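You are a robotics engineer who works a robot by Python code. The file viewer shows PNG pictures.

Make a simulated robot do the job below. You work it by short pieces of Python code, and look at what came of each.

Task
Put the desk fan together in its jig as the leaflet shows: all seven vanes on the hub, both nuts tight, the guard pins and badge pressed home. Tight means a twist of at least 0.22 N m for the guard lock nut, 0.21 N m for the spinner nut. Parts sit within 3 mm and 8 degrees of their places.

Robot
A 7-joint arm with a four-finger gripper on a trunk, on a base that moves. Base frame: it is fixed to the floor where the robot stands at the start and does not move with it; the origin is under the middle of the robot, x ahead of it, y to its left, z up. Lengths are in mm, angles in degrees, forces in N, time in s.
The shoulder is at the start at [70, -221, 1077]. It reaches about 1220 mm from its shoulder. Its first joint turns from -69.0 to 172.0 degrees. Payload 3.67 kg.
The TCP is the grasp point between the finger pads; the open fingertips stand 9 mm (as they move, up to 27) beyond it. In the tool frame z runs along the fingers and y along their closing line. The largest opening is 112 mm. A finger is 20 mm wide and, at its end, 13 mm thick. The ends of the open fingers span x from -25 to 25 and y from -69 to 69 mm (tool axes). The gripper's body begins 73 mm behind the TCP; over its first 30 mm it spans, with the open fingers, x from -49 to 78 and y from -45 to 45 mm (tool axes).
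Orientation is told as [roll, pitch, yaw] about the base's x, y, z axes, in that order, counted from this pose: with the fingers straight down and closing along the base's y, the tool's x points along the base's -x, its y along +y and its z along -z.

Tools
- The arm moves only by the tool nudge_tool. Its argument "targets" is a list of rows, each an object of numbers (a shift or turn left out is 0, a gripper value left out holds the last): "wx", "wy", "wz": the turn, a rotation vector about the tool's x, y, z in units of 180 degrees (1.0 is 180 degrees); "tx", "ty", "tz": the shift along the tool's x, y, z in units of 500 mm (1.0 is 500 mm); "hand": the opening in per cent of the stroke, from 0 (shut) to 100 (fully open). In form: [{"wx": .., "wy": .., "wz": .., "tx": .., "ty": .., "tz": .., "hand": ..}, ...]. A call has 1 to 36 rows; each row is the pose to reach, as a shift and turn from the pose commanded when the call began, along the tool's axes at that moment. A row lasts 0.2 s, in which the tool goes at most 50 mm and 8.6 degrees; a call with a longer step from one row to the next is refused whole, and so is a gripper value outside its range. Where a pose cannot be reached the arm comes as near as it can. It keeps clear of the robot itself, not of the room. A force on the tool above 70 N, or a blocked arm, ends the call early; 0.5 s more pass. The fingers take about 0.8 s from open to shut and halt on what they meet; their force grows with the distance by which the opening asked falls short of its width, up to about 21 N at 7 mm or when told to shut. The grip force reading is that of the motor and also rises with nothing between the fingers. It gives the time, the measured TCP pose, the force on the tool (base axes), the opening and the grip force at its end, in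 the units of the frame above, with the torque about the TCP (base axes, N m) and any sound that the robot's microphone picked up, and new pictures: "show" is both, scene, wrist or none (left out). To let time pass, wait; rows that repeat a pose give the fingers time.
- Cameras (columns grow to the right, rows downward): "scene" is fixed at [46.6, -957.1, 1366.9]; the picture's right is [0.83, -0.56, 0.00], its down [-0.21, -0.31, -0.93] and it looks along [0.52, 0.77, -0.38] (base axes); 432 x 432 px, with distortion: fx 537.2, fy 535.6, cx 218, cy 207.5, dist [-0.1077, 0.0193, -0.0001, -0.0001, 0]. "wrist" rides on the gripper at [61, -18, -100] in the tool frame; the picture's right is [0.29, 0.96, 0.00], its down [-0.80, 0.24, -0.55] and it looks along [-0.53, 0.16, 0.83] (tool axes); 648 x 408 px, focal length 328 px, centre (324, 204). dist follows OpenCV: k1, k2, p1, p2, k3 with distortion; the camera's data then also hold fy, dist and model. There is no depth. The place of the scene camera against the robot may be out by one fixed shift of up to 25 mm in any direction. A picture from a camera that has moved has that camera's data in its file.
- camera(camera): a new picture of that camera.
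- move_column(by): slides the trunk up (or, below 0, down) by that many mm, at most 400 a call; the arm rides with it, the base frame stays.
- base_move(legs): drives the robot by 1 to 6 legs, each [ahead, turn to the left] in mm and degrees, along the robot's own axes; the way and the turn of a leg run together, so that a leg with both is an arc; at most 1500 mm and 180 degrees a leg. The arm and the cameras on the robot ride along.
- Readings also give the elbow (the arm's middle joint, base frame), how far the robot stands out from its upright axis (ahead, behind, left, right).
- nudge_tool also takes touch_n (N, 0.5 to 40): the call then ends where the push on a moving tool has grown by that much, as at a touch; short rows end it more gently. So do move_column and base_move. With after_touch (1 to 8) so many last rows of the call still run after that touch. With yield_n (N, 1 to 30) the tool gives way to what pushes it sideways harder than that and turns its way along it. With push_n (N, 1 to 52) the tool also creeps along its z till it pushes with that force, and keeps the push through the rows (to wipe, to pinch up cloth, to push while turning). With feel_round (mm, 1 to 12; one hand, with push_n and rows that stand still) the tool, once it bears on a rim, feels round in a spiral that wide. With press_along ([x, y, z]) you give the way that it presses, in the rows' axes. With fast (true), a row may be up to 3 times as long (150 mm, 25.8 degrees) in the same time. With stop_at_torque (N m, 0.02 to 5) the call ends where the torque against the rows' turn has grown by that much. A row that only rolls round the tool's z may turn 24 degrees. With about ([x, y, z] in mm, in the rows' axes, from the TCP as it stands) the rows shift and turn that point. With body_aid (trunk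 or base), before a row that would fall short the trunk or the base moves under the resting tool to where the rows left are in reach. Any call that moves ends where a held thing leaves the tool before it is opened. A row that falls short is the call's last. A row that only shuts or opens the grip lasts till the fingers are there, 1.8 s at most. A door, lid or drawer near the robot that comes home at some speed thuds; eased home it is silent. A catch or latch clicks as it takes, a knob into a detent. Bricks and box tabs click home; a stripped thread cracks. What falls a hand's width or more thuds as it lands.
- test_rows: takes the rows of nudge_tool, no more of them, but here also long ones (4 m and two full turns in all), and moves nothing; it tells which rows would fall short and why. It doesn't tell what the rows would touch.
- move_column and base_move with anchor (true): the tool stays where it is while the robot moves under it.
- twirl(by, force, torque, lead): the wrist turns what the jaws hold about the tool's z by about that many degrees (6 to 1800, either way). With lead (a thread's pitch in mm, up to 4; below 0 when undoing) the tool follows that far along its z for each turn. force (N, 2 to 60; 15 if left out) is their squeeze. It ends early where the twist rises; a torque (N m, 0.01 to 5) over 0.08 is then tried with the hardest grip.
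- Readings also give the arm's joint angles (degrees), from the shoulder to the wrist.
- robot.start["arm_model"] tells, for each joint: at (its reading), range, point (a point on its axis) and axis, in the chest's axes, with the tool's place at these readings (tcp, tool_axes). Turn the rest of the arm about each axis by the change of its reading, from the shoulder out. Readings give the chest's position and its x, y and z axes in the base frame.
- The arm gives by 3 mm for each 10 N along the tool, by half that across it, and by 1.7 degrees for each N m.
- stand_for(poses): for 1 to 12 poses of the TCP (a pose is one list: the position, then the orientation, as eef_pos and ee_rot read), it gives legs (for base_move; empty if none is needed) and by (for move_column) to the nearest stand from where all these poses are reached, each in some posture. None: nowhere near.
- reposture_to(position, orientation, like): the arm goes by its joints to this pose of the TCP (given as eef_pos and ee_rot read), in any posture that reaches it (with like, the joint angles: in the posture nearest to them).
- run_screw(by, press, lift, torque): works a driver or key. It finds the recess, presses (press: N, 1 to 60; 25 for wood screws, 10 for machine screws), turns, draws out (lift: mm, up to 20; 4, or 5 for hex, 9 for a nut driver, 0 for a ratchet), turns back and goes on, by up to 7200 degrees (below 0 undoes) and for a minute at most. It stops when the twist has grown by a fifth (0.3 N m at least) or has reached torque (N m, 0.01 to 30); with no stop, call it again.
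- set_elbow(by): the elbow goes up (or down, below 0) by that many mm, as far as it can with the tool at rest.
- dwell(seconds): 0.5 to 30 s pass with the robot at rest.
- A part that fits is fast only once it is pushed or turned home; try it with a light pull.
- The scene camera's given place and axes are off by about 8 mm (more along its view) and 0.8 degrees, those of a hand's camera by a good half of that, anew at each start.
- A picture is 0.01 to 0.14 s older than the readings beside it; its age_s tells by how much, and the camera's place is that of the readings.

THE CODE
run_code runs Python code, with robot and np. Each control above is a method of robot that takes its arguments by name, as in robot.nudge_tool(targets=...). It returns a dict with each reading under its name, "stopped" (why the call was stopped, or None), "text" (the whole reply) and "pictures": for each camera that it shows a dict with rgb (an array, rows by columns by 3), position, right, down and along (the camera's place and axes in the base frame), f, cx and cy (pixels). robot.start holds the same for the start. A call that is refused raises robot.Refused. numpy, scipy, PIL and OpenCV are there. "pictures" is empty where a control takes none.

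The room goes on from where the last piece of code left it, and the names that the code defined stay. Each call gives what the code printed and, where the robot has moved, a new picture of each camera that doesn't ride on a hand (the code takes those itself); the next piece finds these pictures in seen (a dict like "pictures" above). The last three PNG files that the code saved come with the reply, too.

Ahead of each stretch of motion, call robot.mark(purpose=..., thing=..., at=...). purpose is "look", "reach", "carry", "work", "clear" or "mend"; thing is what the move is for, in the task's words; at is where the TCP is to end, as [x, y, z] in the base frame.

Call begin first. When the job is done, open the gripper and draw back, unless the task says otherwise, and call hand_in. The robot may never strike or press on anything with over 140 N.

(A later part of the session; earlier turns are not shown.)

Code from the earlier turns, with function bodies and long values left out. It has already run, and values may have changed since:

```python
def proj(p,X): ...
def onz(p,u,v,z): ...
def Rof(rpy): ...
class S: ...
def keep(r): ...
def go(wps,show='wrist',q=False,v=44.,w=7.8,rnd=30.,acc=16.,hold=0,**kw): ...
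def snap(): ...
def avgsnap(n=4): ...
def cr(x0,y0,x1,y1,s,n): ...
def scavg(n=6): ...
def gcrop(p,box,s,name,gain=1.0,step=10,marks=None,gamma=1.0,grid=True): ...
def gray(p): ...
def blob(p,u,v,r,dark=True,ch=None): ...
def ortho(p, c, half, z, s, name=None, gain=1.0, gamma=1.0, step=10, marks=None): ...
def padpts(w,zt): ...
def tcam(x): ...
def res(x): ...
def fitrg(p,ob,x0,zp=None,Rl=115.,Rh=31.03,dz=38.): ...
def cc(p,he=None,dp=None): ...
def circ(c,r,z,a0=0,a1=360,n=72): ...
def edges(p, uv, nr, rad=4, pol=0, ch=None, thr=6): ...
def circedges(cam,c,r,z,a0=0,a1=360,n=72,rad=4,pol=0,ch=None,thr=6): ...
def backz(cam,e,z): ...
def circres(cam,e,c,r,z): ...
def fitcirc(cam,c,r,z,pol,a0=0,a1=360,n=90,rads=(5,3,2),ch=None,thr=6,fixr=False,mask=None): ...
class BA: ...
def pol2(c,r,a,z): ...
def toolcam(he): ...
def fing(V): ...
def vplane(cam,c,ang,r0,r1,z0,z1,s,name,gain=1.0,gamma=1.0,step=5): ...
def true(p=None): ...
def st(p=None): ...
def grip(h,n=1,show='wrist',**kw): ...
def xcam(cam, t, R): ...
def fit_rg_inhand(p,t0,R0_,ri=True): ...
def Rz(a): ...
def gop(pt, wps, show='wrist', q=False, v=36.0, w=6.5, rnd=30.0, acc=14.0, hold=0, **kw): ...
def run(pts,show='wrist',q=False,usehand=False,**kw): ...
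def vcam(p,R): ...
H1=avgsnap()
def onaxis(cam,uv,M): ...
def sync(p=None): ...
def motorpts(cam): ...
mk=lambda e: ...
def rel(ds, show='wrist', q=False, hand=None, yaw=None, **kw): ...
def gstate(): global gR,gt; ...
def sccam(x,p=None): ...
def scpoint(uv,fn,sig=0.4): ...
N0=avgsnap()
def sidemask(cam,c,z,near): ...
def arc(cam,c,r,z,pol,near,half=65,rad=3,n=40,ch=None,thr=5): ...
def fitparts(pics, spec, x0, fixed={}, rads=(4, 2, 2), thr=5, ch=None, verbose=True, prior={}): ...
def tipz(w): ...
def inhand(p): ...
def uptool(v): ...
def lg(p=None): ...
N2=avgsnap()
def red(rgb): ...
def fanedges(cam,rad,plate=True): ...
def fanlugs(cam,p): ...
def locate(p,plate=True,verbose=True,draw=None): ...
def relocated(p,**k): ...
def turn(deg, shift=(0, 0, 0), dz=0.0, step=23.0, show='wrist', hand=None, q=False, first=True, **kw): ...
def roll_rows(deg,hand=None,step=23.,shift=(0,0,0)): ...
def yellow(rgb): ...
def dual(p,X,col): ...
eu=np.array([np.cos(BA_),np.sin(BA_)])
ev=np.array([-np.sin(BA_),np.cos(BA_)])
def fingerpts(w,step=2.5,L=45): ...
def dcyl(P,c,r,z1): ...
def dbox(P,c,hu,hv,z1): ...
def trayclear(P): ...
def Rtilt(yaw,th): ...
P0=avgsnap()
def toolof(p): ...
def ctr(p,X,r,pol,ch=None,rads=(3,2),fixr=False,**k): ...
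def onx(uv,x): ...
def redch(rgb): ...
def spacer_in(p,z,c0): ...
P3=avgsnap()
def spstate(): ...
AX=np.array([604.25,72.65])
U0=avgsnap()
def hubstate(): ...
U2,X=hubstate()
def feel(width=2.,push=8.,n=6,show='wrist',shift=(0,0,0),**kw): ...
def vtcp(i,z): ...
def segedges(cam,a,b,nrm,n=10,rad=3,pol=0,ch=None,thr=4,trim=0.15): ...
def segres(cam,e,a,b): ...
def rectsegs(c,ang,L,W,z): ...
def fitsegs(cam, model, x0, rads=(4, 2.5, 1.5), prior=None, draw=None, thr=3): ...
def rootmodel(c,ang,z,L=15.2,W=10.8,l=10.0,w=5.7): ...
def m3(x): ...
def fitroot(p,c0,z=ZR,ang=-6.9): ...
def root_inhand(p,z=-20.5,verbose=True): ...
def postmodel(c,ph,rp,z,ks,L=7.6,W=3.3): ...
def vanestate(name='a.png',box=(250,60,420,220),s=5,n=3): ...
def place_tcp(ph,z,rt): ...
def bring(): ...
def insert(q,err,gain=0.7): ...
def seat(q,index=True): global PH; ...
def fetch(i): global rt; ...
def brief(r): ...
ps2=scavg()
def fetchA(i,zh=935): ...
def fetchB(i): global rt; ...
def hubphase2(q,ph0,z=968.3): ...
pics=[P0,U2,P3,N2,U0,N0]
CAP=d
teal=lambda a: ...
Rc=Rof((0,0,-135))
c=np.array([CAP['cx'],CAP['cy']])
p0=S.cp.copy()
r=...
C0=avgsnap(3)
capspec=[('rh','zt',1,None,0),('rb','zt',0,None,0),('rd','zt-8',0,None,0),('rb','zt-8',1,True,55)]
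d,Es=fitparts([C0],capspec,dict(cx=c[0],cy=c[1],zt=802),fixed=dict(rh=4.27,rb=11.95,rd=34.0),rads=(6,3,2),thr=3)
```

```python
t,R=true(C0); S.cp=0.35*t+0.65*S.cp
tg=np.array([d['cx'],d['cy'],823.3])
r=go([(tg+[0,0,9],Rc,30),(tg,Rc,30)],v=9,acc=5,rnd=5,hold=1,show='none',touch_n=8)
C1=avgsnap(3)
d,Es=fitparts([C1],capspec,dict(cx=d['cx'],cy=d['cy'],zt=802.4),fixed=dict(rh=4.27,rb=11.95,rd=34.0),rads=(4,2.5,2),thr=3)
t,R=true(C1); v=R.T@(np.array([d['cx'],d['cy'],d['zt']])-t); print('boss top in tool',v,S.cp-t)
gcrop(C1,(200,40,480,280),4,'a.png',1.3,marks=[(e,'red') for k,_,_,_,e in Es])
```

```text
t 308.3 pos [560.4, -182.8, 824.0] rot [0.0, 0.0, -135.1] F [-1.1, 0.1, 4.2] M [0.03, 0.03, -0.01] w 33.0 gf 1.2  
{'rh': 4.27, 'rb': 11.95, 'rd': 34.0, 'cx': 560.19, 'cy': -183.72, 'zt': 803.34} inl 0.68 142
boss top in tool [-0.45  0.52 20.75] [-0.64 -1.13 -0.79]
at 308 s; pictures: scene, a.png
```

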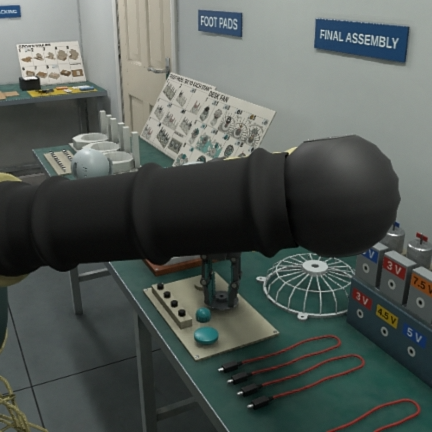

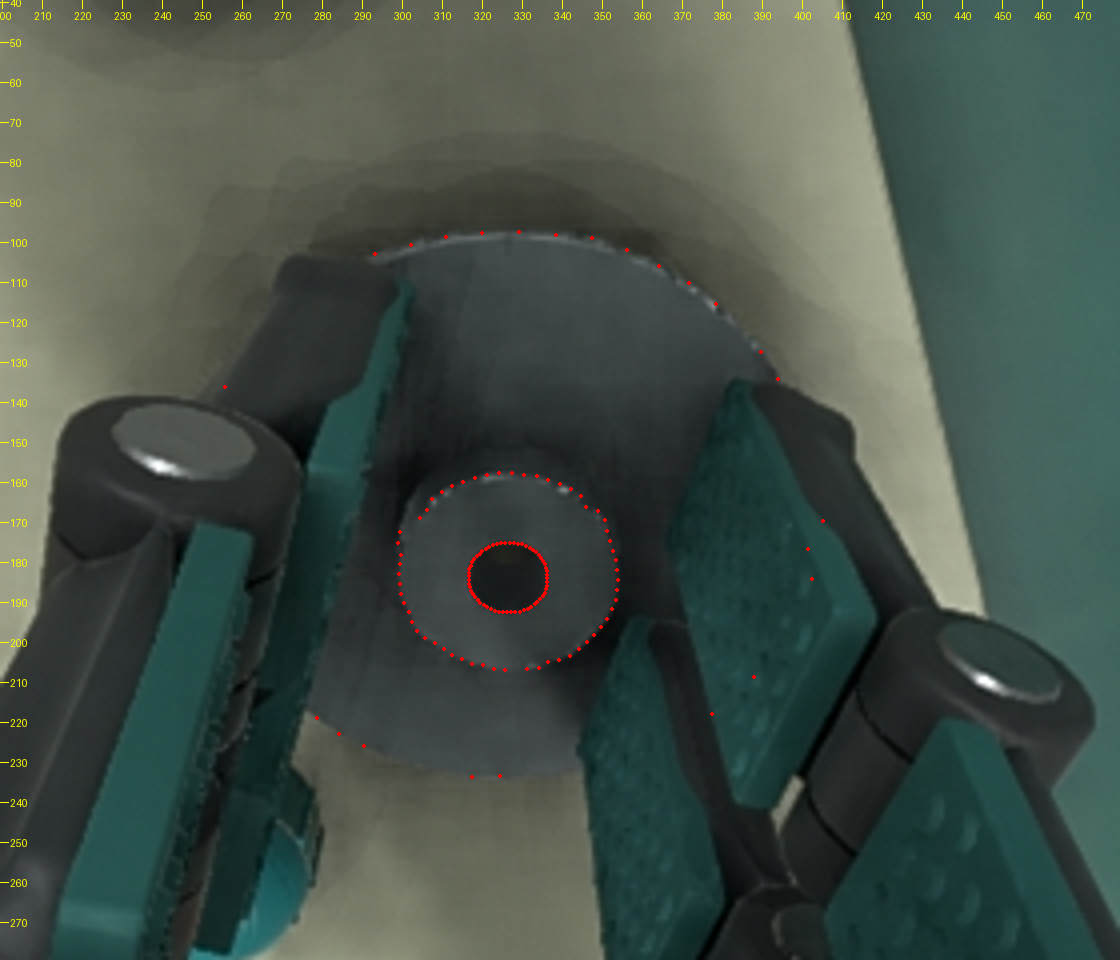

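```python
dd=R@np.array([0.6*v[0],0.6*v[1],0]); dd[2]=1.4
r=rel([dd]*4,hand=[24,16,6,0],show='none')
assert 18<r['gripper_width']<25
robot.mark(purpose='carry',thing='cap disc',at=[*AX,999])
r=rel([(0,0,3),(0,0,8),(0,0,16),(0,0,28)],touch_n=15,show='none')
C2=avgsnap(3)
dh,Es=fitparts([inhand(C2)],capspec[:3],dict(cx=0,cy=0,zt=-21.3),fixed=dict(rh=4.27,rb=11.95,rd=34.0),rads=(4,2.5,2),thr=3)
gcrop(C2,(200,40,480,280),4,'a.png',1.3,marks=[(e,'red') for k,_,_,_,e in Es])
```

```text
t 309.6 pos [560.5, -184.0, 823.4] rot [0.2, 0.1, -135.2] F [-0.1, 0.5, 0.8] M [-0.01, -0.03, 0.04] w 19.8 gf 20.2  
t 311.2 pos [560.3, -183.9, 853.1] rot [0.3, 0.1, -135.1] F [-0.5, 0.1, -0.2] M [0.04, 0.0, 0.01] w 19.8 gf 19.8  
{'rh': 4.27, 'rb': 11.95, 'rd': 34.0, 'cx': 0.53, 'cy': 0.43, 'zt': -22.27} inl 0.42 95
at 311 s; pictures: scene, a.png
```

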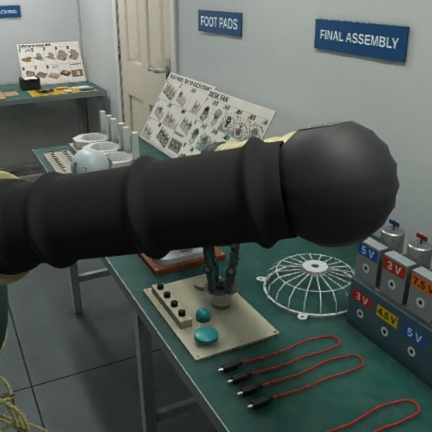

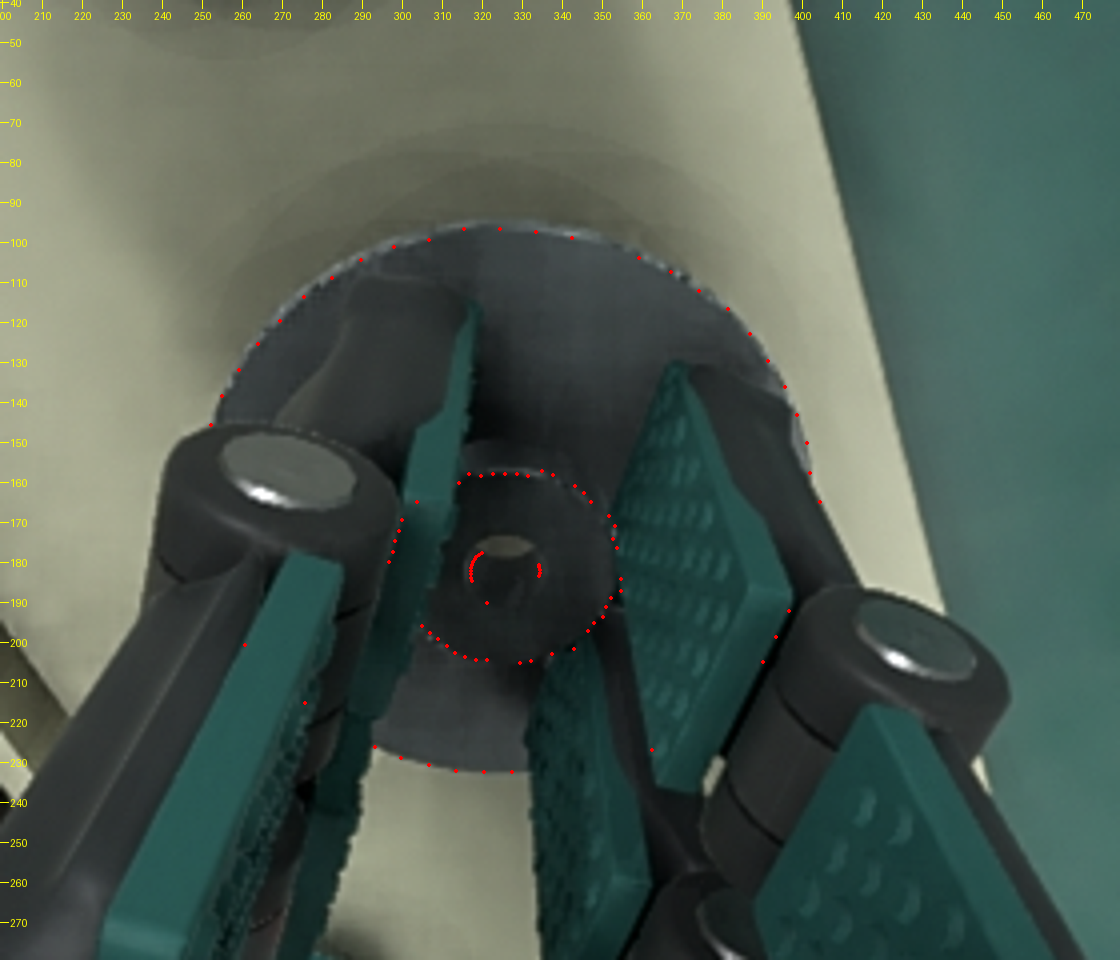

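```python
off=np.array([-0.3,0.3,0])   # hole in tool axes
Rj=Rof((0,0,-120)); tg=np.array([*(AX-(Rj@off)[:2]),1036.])
S.cp=0.6*true(C2)[0]+0.4*S.cp; p0=S.cp.copy()
r=go([(p0+[0,0,70],Rc),(np.array([570,-140,1035]),Rof((0,0,-130))),(tg+[0,0,22],Rj),(tg,Rj)],rnd=26,acc=12,hold=2,show='none')
def axstate(off,name='a.png',box=(200,40,480,280),s=4,zt=987.8):
    p=avgsnap(3); q=relocated(p,plate=False,verbose=False); t,R=q['T']; err=(t+R@off)[:2]-AX
    print('   tcp',t,'ERR',err,'cmd-true',S.cp-t)
    gcrop(p,box,s,name,1.5,gamma=0.8,marks=[(proj(cc(q),circ(AX,3,zt,n=12)),'yellow')]); return p,q,err
p,q,err=axstate(off,'b.png',box=(0,0,648,408),s=2.2)
dx,dy=-0.55*err; dz=1022.5-q['T'][0][2]
r=rel([(dx*.6,dy*.6,dz*.25),(dx,dy,dz*.55),(dx,dy,dz*.85),(dx,dy,dz),(dx,dy,dz)],show='none',touch_n=5)
p,q,err=axstate(off)
```

```text
t 314.4 pos [602.7, 73.9, 1036.0] rot [0.0, 0.1, -120.3] F [-0.6, 0.2, 0.3] M [-0.01, -0.04, -0.01] w 19.8 gf 19.1  
   tcp [ 603.03   74.19 1034.72] ERR [-1.12  1.13] cmd-true [ 1.11 -1.13  1.28]
t 315.6 pos [604.4, 74.1, 1021.8] rot [0.0, 0.1, -120.3] F [-0.3, -0.8, 0.4] M [-0.01, 0.05, -0.01] w 19.8 gf 19.5  
   tcp [ 604.75   73.53 1021.46] ERR [0.6  0.47] cmd-true [ 0.01 -1.09  2.32]
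at 316 s; pictures: scene, b.png, a.png
```

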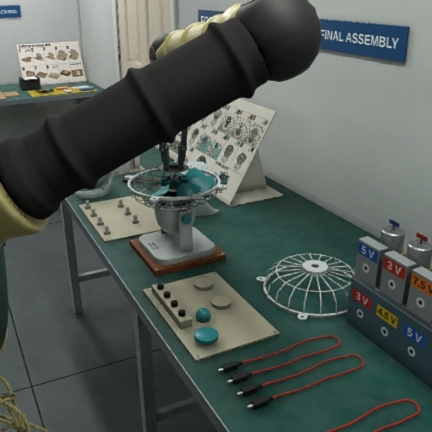

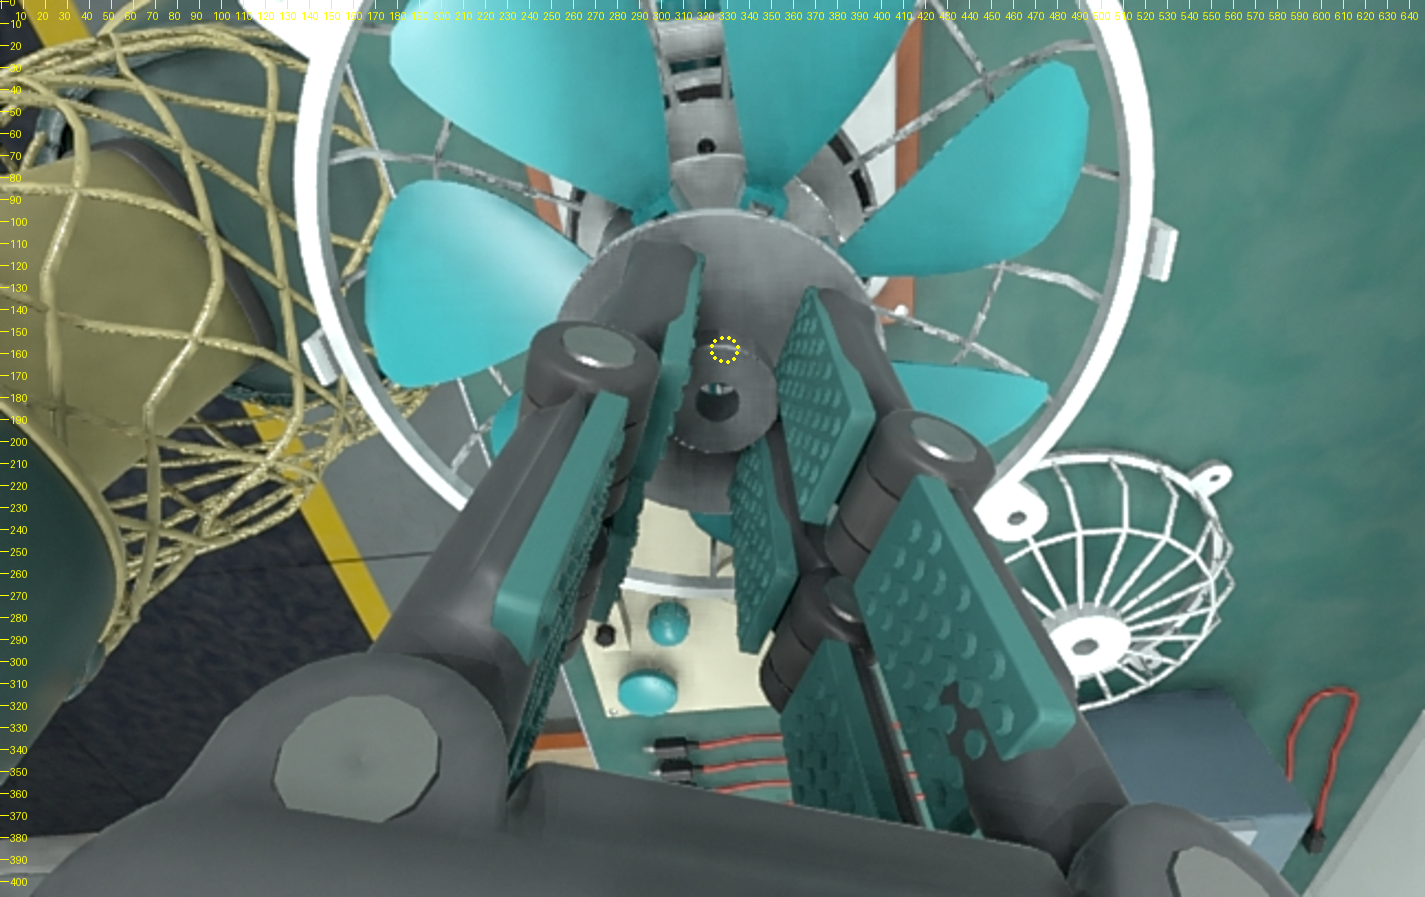

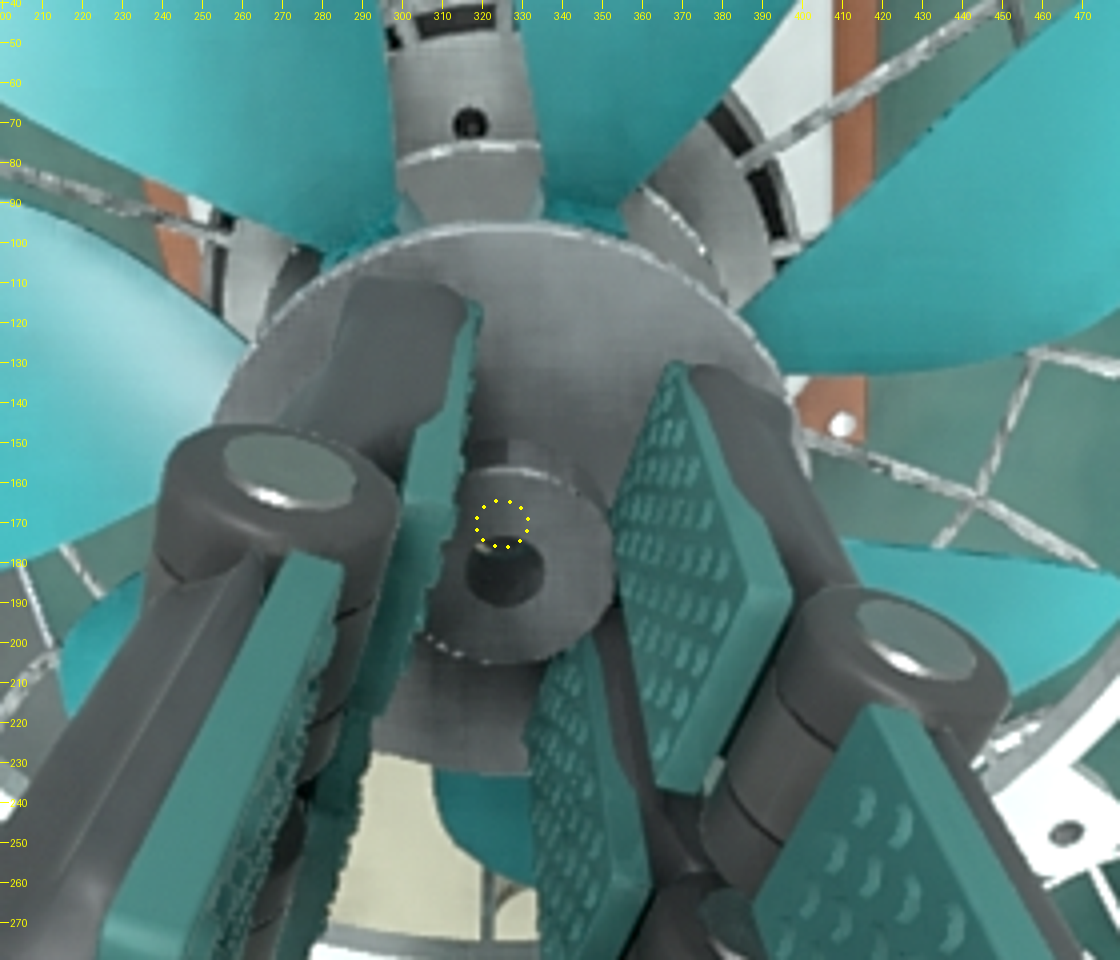

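```python
r=feel(1.5,7.,n=6,show='none',shift=(-0.7*err[0],-0.7*err[1],0))
print(r['text'][:500])
p,q,err=axstate(off)
```

```text
t 320.5 pos [604.4, 72.1, 998.8] rot [0.3, -0.2, -120.2] F [-0.2, 0.7, 0.5] M [0.01, 0.0, -0.03] w 19.8 gf 19.3 STOP: stopped in row 6: it sank and bears again, or is held from two sides; the commanded pose i
   > the tool went since the first touch: [0.0, -0.6, -9.3]
clock: 320.5
eef_pos: [604.4, 72.1, 998.8]
ee_rot: [0.3, -0.2, -120.2]
ft_force: [-0.2, 0.7, 0.5]
mean force: [-0.87, -1.3, 3.44]
moment: [0.01, 0.0, -0.03]
gripper_width: 19.8
grip_force: 19.3
joint angles: [118.9, 22.6, 74.5, 111.0, 113.9, 78.1, 22.4]
elbow: [507.9, -387.7, 1309.2]
joints allow a turn about the tool's z of: [180.0, -200.0]
the tool went since the first touch: [0.0, -0.6, -9.3]
trunk travel left (down, up): [-526.0, 314.0]
robot x, y, heading: [-1.9, 0.0, 0.0]
stands out: [654.
   tcp [ 604.46   72.48 1000.08] ERR [ 0.31 -0.58] cmd-true [-0.06 -0.38 -1.28]
at 320 s; pictures: scene, a.png
```

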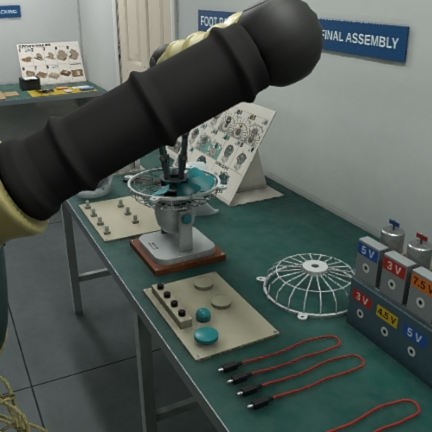

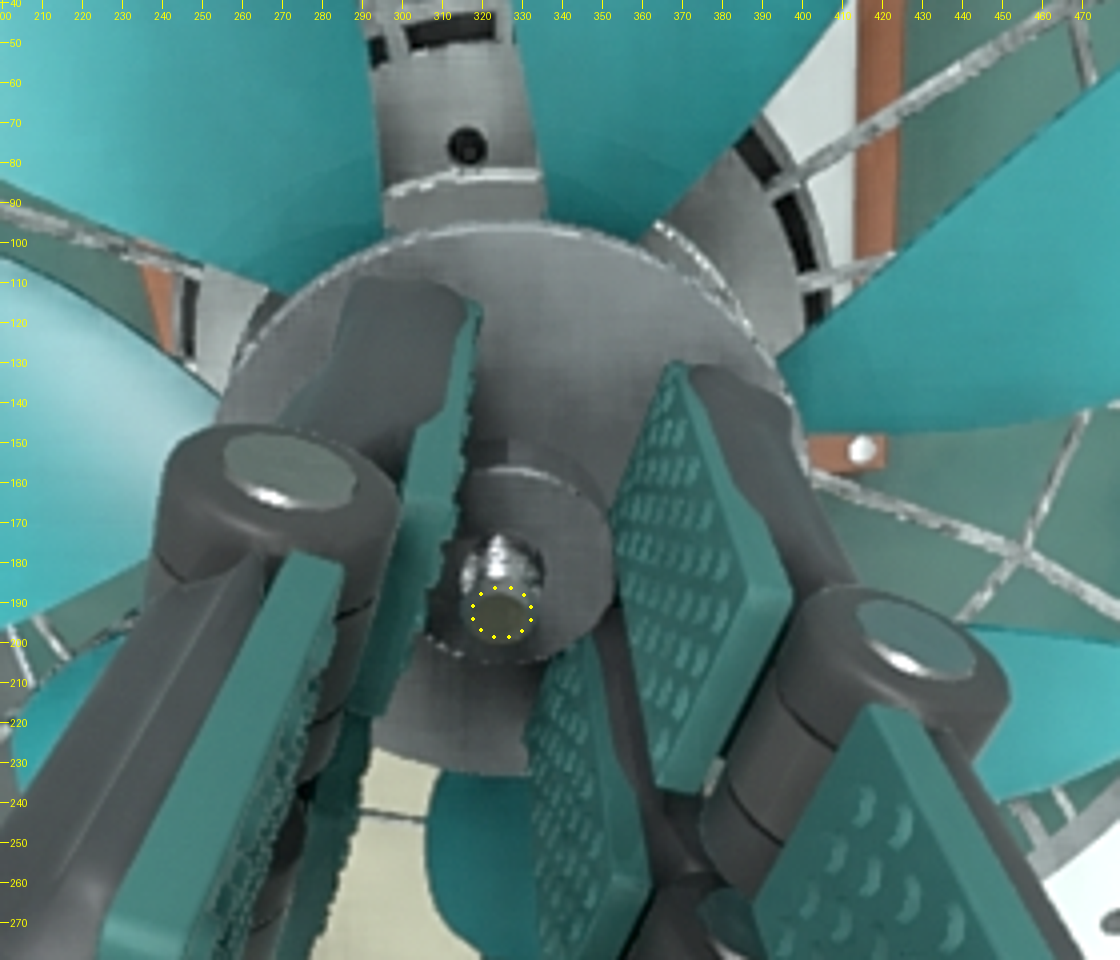

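```python
CAPON=p
def foot(c,yaw,w,z=790):
    R=Rof((0,0,yaw)); P=[]
    for sx in(1,-1):
        for sy in(1,-1):
            for x in np.linspace(5,25,6):
                for y in(w/2,w/2+13): P.append(np.r_[c,z]+R@[sx*x,sy*y,0])
    return np.array(P)
c=np.array([501.5,-208.5])
ortho(cc(P0),(490,-170),110,798,5,'a.png',1.2,marks=[(foot(c,-20,38),'red')])
ortho(cc(C0),(490,-210),110,798,5,'b.png',1.2,marks=[(foot(c,-20,38),'red')])
ortho(cc(N2),(490,-210),110,798,5,'c.png',1.2,marks=[(foot(c,-20,38),'red')])
```

```text
at 320 s; pictures: a.png, b.png, c.png
```

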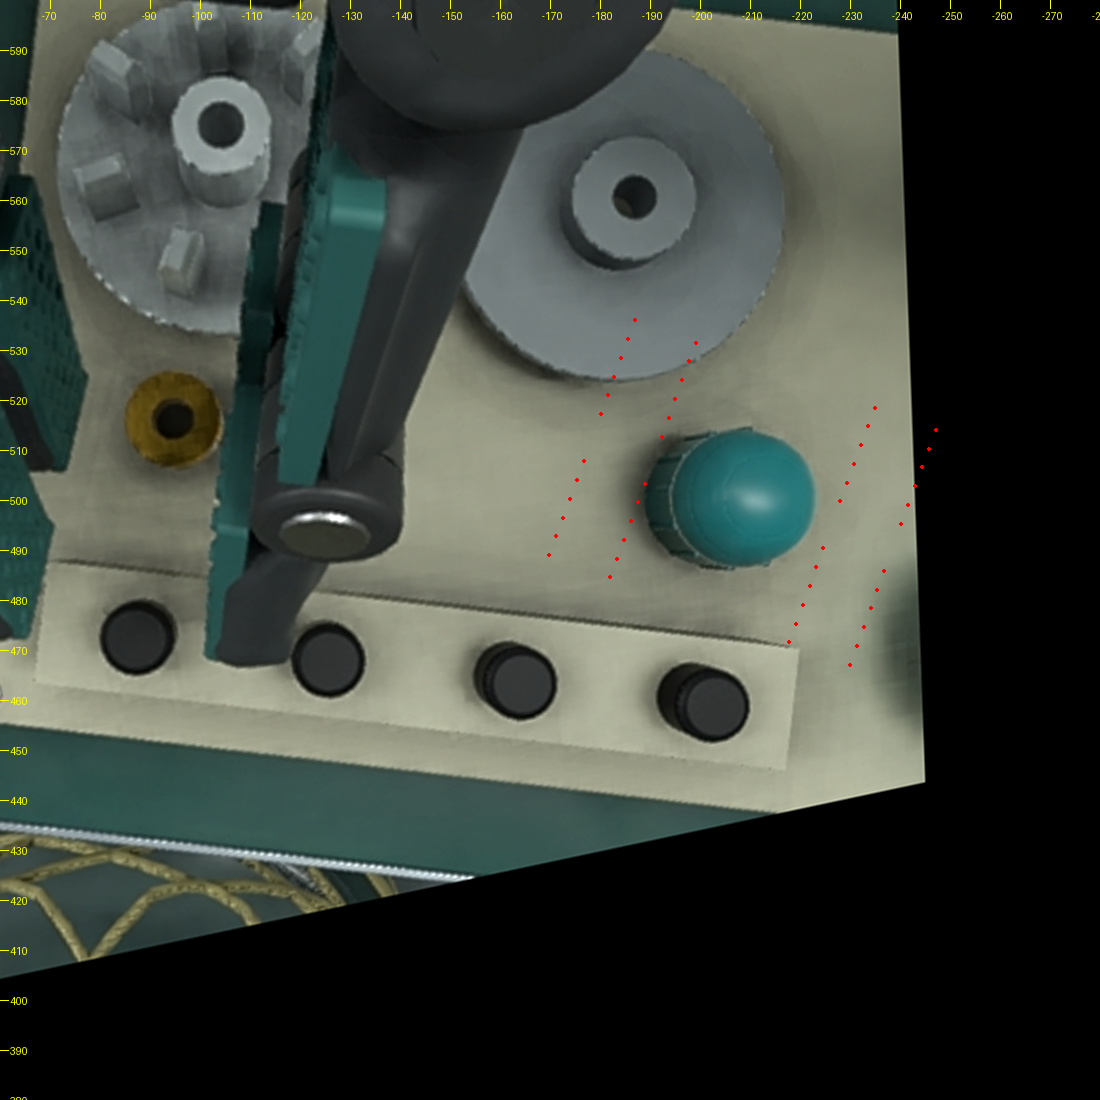

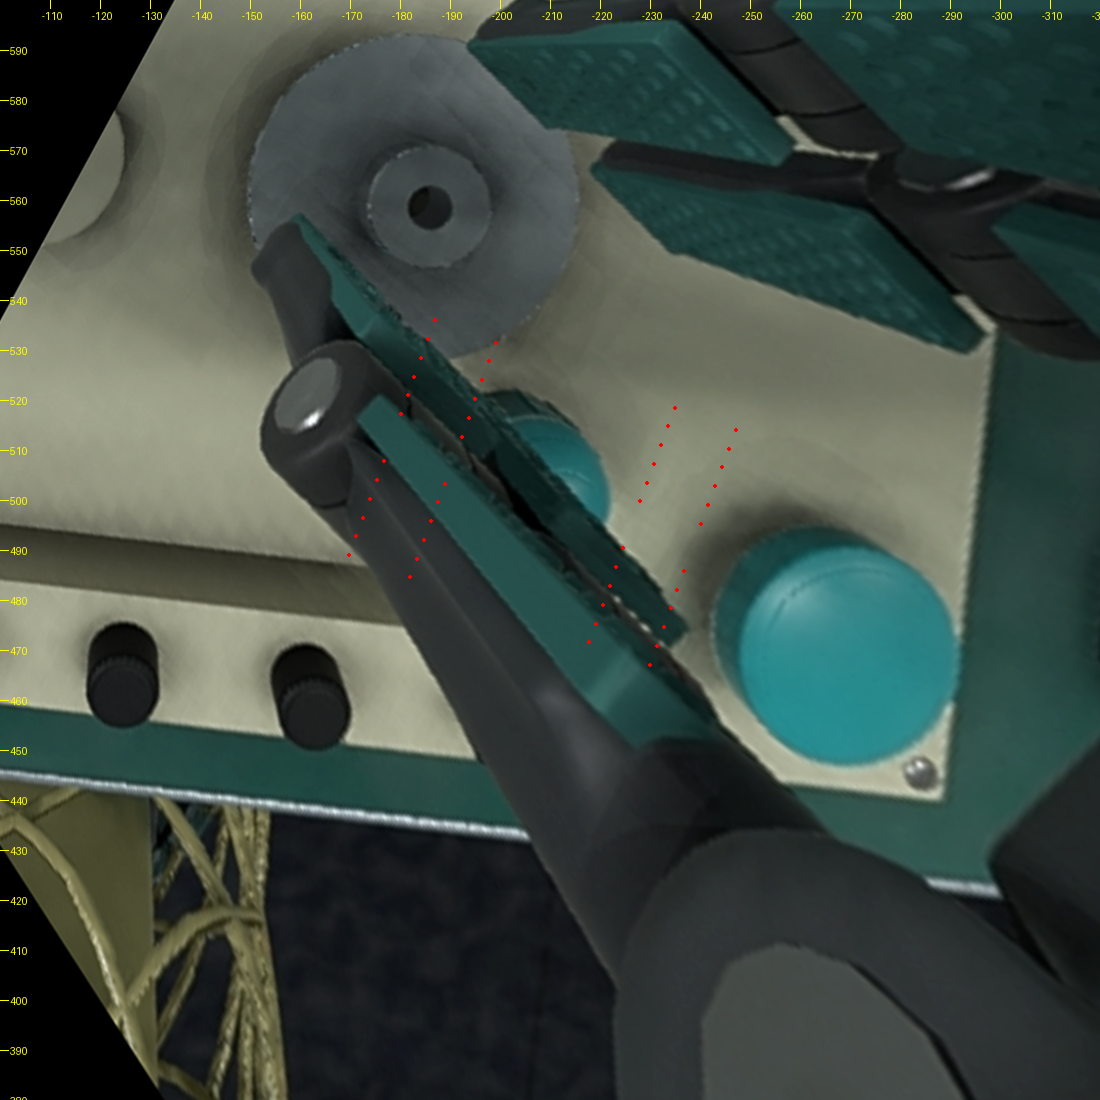

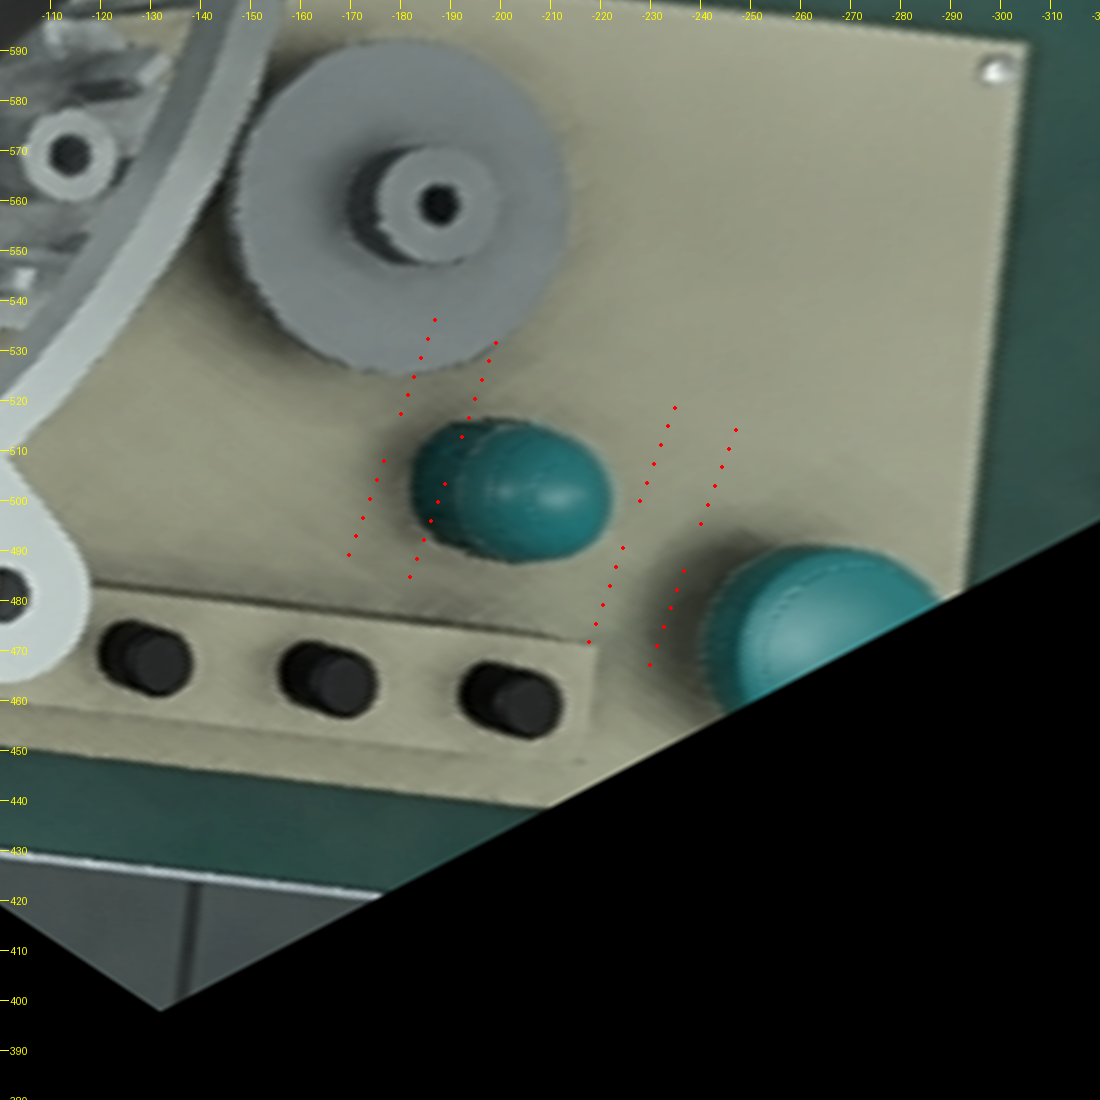

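```python
robot.mark(purpose='clear',thing='cap disc',at=[*AX,1040])
r=grip(30,1,show='none')
Rn=Rof((0,0,-6.6)); c=np.array([501.8,-206.2])
robot.mark(purpose='reach',thing='spinner nut',at=[*c,815])
p0=S.cp.copy()
r=go([(p0+[0,0,42],S.cR,33),(np.array([525,-135,1025]),Rof((0,0,-50)),34),(np.array([*c,925]),Rof((0,0,-14)),34),(np.array([*c,848]),Rn,34)],rnd=24,w=8.3,acc=14,hold=1,show='none')
print(r['joint angles'],r['elbow'])
K0=avgsnap(3); print(S.cp-true(K0)[0])
gcrop(K0,(160,0,560,280),3,'a.png',1.3,marks=[(proj(cc(K0),circ(c,14,798,n=36)),'yellow'),(proj(cc(K0),circ(c,14,785,n=36)),'red')])
```

```text
t 321.0 pos [604.6, 71.8, 998.9] rot [0.2, -0.2, -120.2] F [0.4, 0.1, 1.4] M [0.01, 0.0, -0.01] w 32.9 gf 0.1  
t 325.1 pos [500.9, -203.0, 849.8] rot [-0.2, 0.2, -7.1] F [-0.6, -0.2, -0.4] M [0.01, -0.01, 0.03] w 38.0 gf 0.2  
[102.6, 60.4, 74.9, 137.5, 91.3, 82.9, -96.6] [352.0, -658.0, 1133.4]
[ 1.   -3.18 -1.55]
at 325 s; pictures: scene, a.png
```

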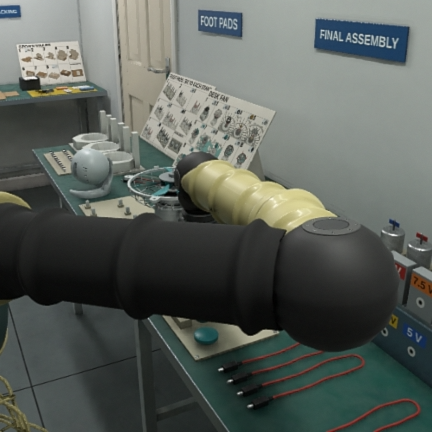

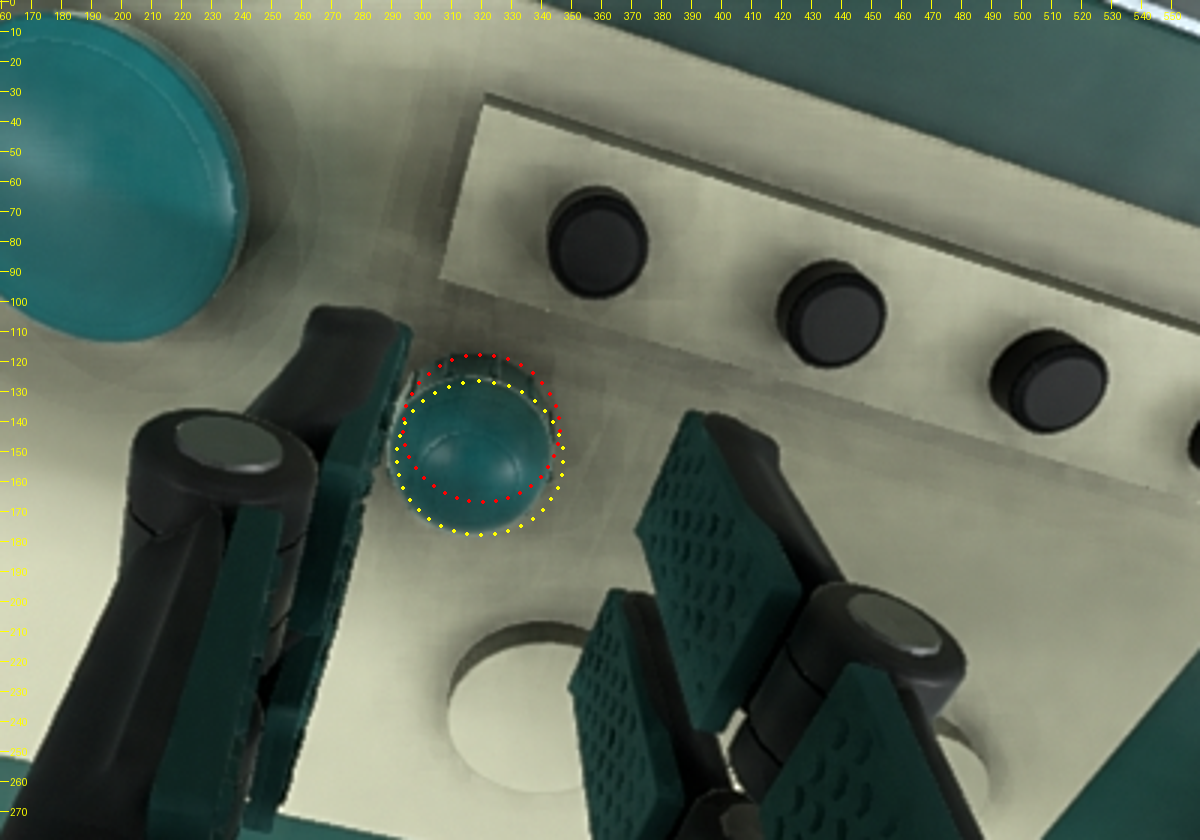

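```python
d,Es=fitparts([K0,P0],[('r','zs',-1,True,85),('r','zb',1,True,50)],dict(cx=501.3,cy=-207.5,zs=798,r=14),fixed=dict(zb=785),rads=(3,2,1.5),thr=3)
d,Es=fitparts([K0],[('r','zs',-1,True,85),('r','zb',1,True,50)],dict(cx=501.3,cy=-207.5,zs=798,r=14),fixed=dict(zb=785),rads=(3,2,1.5),thr=3)
cam=cc(K0)
gcrop(K0,(270,90,370,200),9,'a.png',1.5,marks=[(e,'red') for k,_,_,_,e in Es]+[(proj(cam,circ((d['cx'],d['cy']),d['r'],d['zs'],n=36)),'yellow')])
for z in(797,798,799):
    B=np.array([onz(cam,u,v,z) for u,v in[(306,92),(321,35),(540,164)]]); rel_=B[:,:2]-[d['cx'],d['cy']]; print(z,np.c_[rel_@eu,rel_@ev].round(1).tolist())
```

```text
{'zb': 785.0, 'cx': 500.65, 'cy': -207.73, 'zs': 796.32, 'r': 13.18} inl 0.75 128
{'zb': 785.0, 'cx': 502.01, 'cy': -207.89, 'zs': 796.08, 'r': 14.32} inl 0.9 69
797 [[-27.5, -12.4], [-51.8, -12.2], [-26.2, 111.9]]
798 [[-27.8, -12.4], [-51.9, -12.2], [-26.5, 111.0]]
799 [[-28.1, -12.4], [-52.0, -12.2], [-26.7, 110.2]]
at 325 s; pictures: a.png
```

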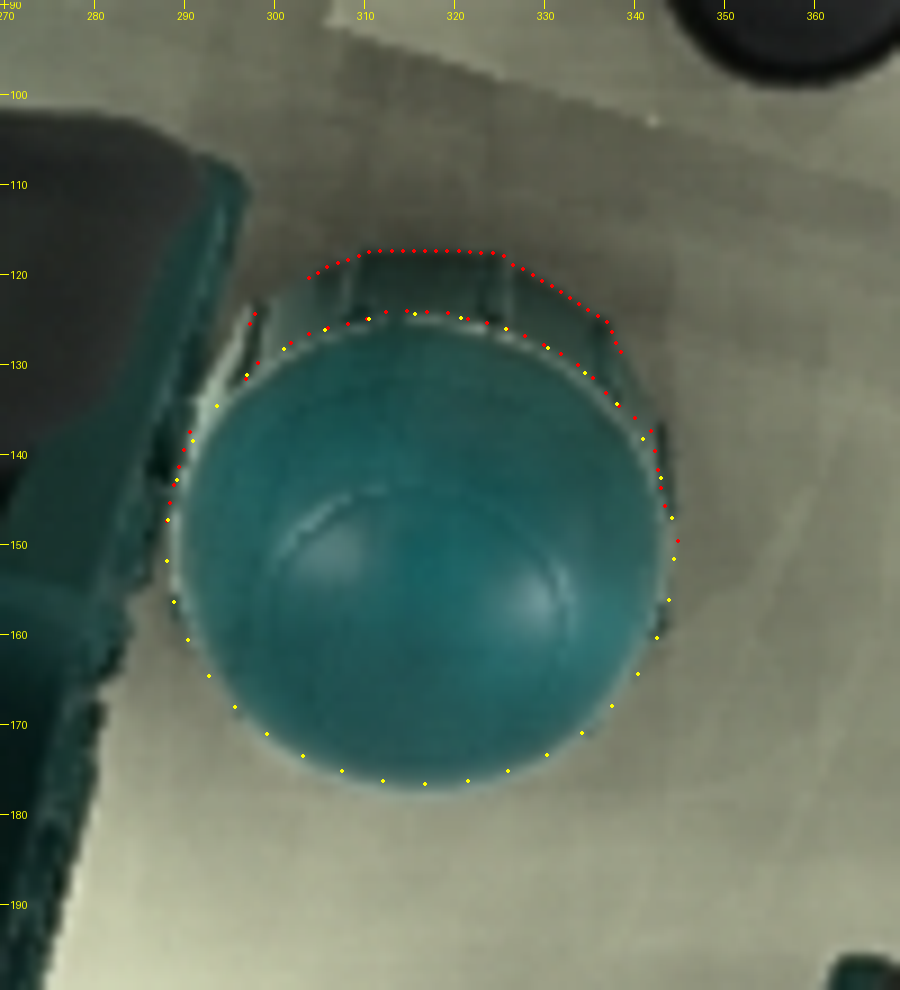

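```python
t,R=true(K0); S.cp=0.35*t+0.65*S.cp
cn=np.array([d['cx'],d['cy']]); tg=np.array([*(cn+1.0*eu),828.5])
r=go([(tg+[0,0,8],Rn),(tg,Rn)],v=9,acc=5,rnd=5,hold=1,show='none')
K1=avgsnap(3)
nutspec=[('r','zs',-1,True,85),('r','zb',1,True,50)]
d,Es=fitparts([K1],nutspec,dict(cx=cn[0],cy=cn[1]),fixed=dict(zb=785,zs=796.1,r=14.3),rads=(4,2,1.5),thr=3)
t,R=true(K1); v=R.T@(np.array([d['cx'],d['cy'],796.1])-t); print('ring top in tool',v,S.cp-t)
gcrop(K1,(240,60,440,240),5,'b.png',1.5,marks=[(e,'red') for k,_,_,_,e in Es])
dd=R@np.array([0.7*(v[0]-1.0),0.7*v[1],0]); D=815.3-t[2]
assert np.linalg.norm(dd)<2.5
r=rel([(dd[0],dd[1],z) for z in(-1,-3.5,-7,-10.5,D,D)],touch_n=5,show='none')
K2=avgsnap(3)
d,Es=fitparts([K2],nutspec,dict(cx=d['cx'],cy=d['cy']),fixed=dict(zb=785,zs=796.1,r=14.3),rads=(4,2,1.5),thr=3)
t,R=true(K2); v=R.T@(np.array([d['cx'],d['cy'],796.1])-t); print('ring top in tool',v,S.cp-t)
gcrop(K2,(240,60,440,240),5,'a.png',1.5,marks=[(e,'red') for k,_,_,_,e in Es])
```

```text
t 326.5 pos [502.7, -208.9, 830.1] rot [-0.2, 0.1, -7.2] F [0.1, -0.4, 0.3] M [0.01, 0.02, -0.01] w 38.0 gf 0.1  
{'zb': 785.0, 'zs': 796.1, 'r': 14.3, 'cx': 502.49, 'cy': -208.01} inl 0.9 39
ring top in tool [ 0.06  0.84 34.01] [ 0.44  0.79 -1.61]
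t 328.1 pos [502.5, -208.4, 814.5] rot [-0.2, 0.1, -7.2] F [-0.1, 0.0, 0.4] M [0.01, -0.03, 0.0] w 38.0 gf 0.1  
{'zb': 785.0, 'zs': 796.1, 'r': 14.3, 'cx': 501.03, 'cy': -207.64} inl 0.91 35
ring top in tool [ 1.73  0.47 18.44] [ 0.96  0.76 -0.85]
at 328 s; pictures: scene, b.png, a.png
```

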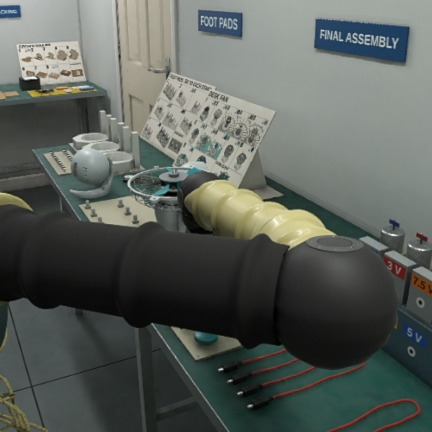

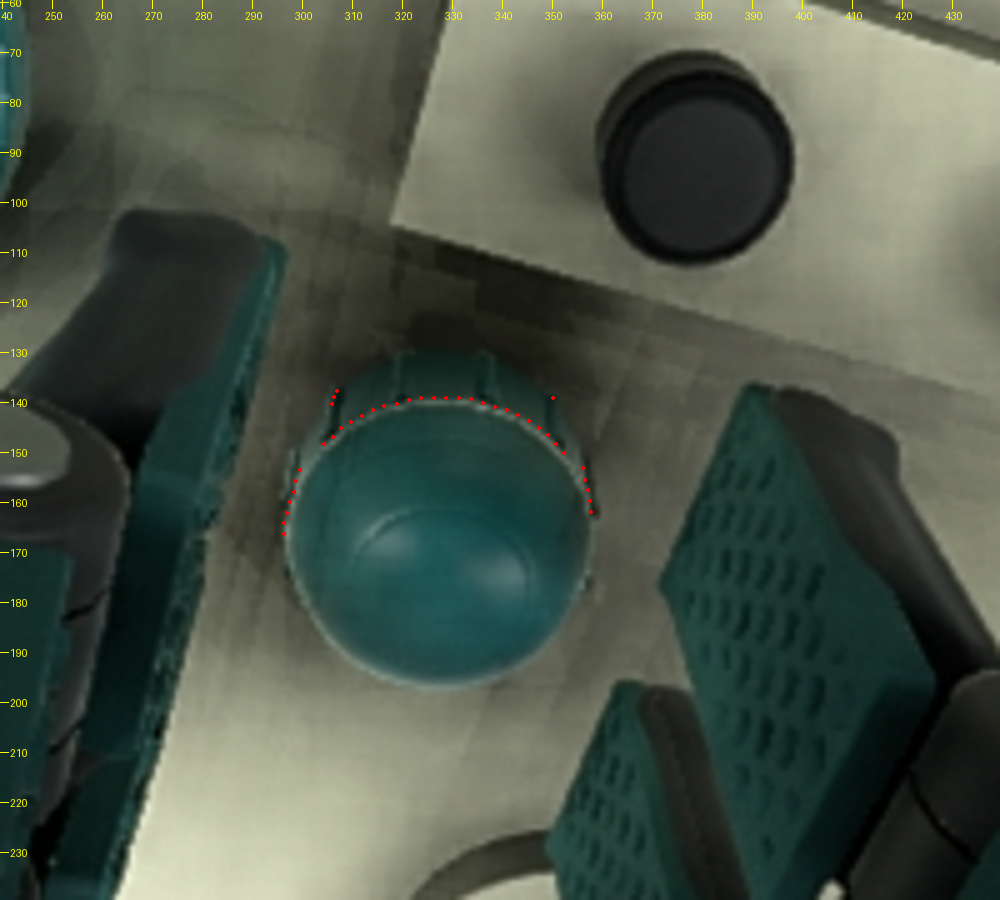

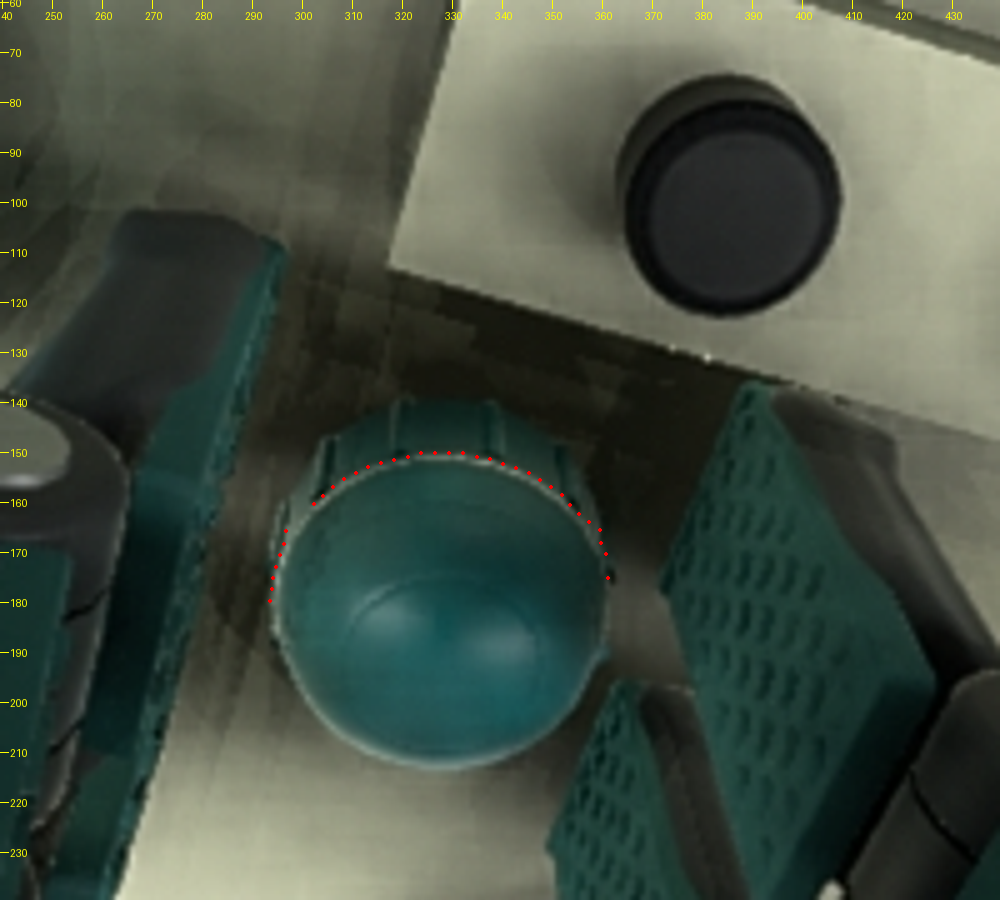

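```python
dd=R@np.array([0.7,0.3,0]); dd[2]=0.2
r=rel([dd]*4,hand=[28,22,12,0],show='none')
assert 22<r['gripper_width']<30
robot.mark(purpose='carry',thing='spinner nut',at=[*AX,1012])
r=rel([(0,0,3),(0,0,8),(0,0,16),(0,0,28)],touch_n=12,show='none')
K3=avgsnap(3)
dh,Es=fitparts([inhand(K3)],[('r','zs',-1,True,85),('r','zs-11.1',1,True,40)],dict(cx=-0.5,cy=0),fixed=dict(zs=-18.6,r=14.3),rads=(4,2,1.5),thr=3)
gcrop(K3,(240,60,440,240),5,'a.png',1.5,marks=[(e,'red') for k,_,_,_,e in Es]+[(proj(cc(inhand(K3)),circ((0,0),14.3,-18.6,n=36)),'yellow')])
```

```text
t 329.4 pos [502.2, -207.9, 814.5] rot [-0.2, -0.2, -6.7] F [-0.4, 0.1, 0.6] M [0.02, 0.06, 0.02] w 25.6 gf 19.9  
t 331.1 pos [502.2, -208.3, 842.8] rot [-0.2, -0.2, -6.5] F [0.3, 1.1, -0.1] M [0.03, 0.01, 0.0] w 25.6 gf 20.5  
{'zs': -18.6, 'r': 14.3, 'cx': -1.13, 'cy': 0.06} inl 0.97 58
at 331 s; pictures: scene, a.png
```

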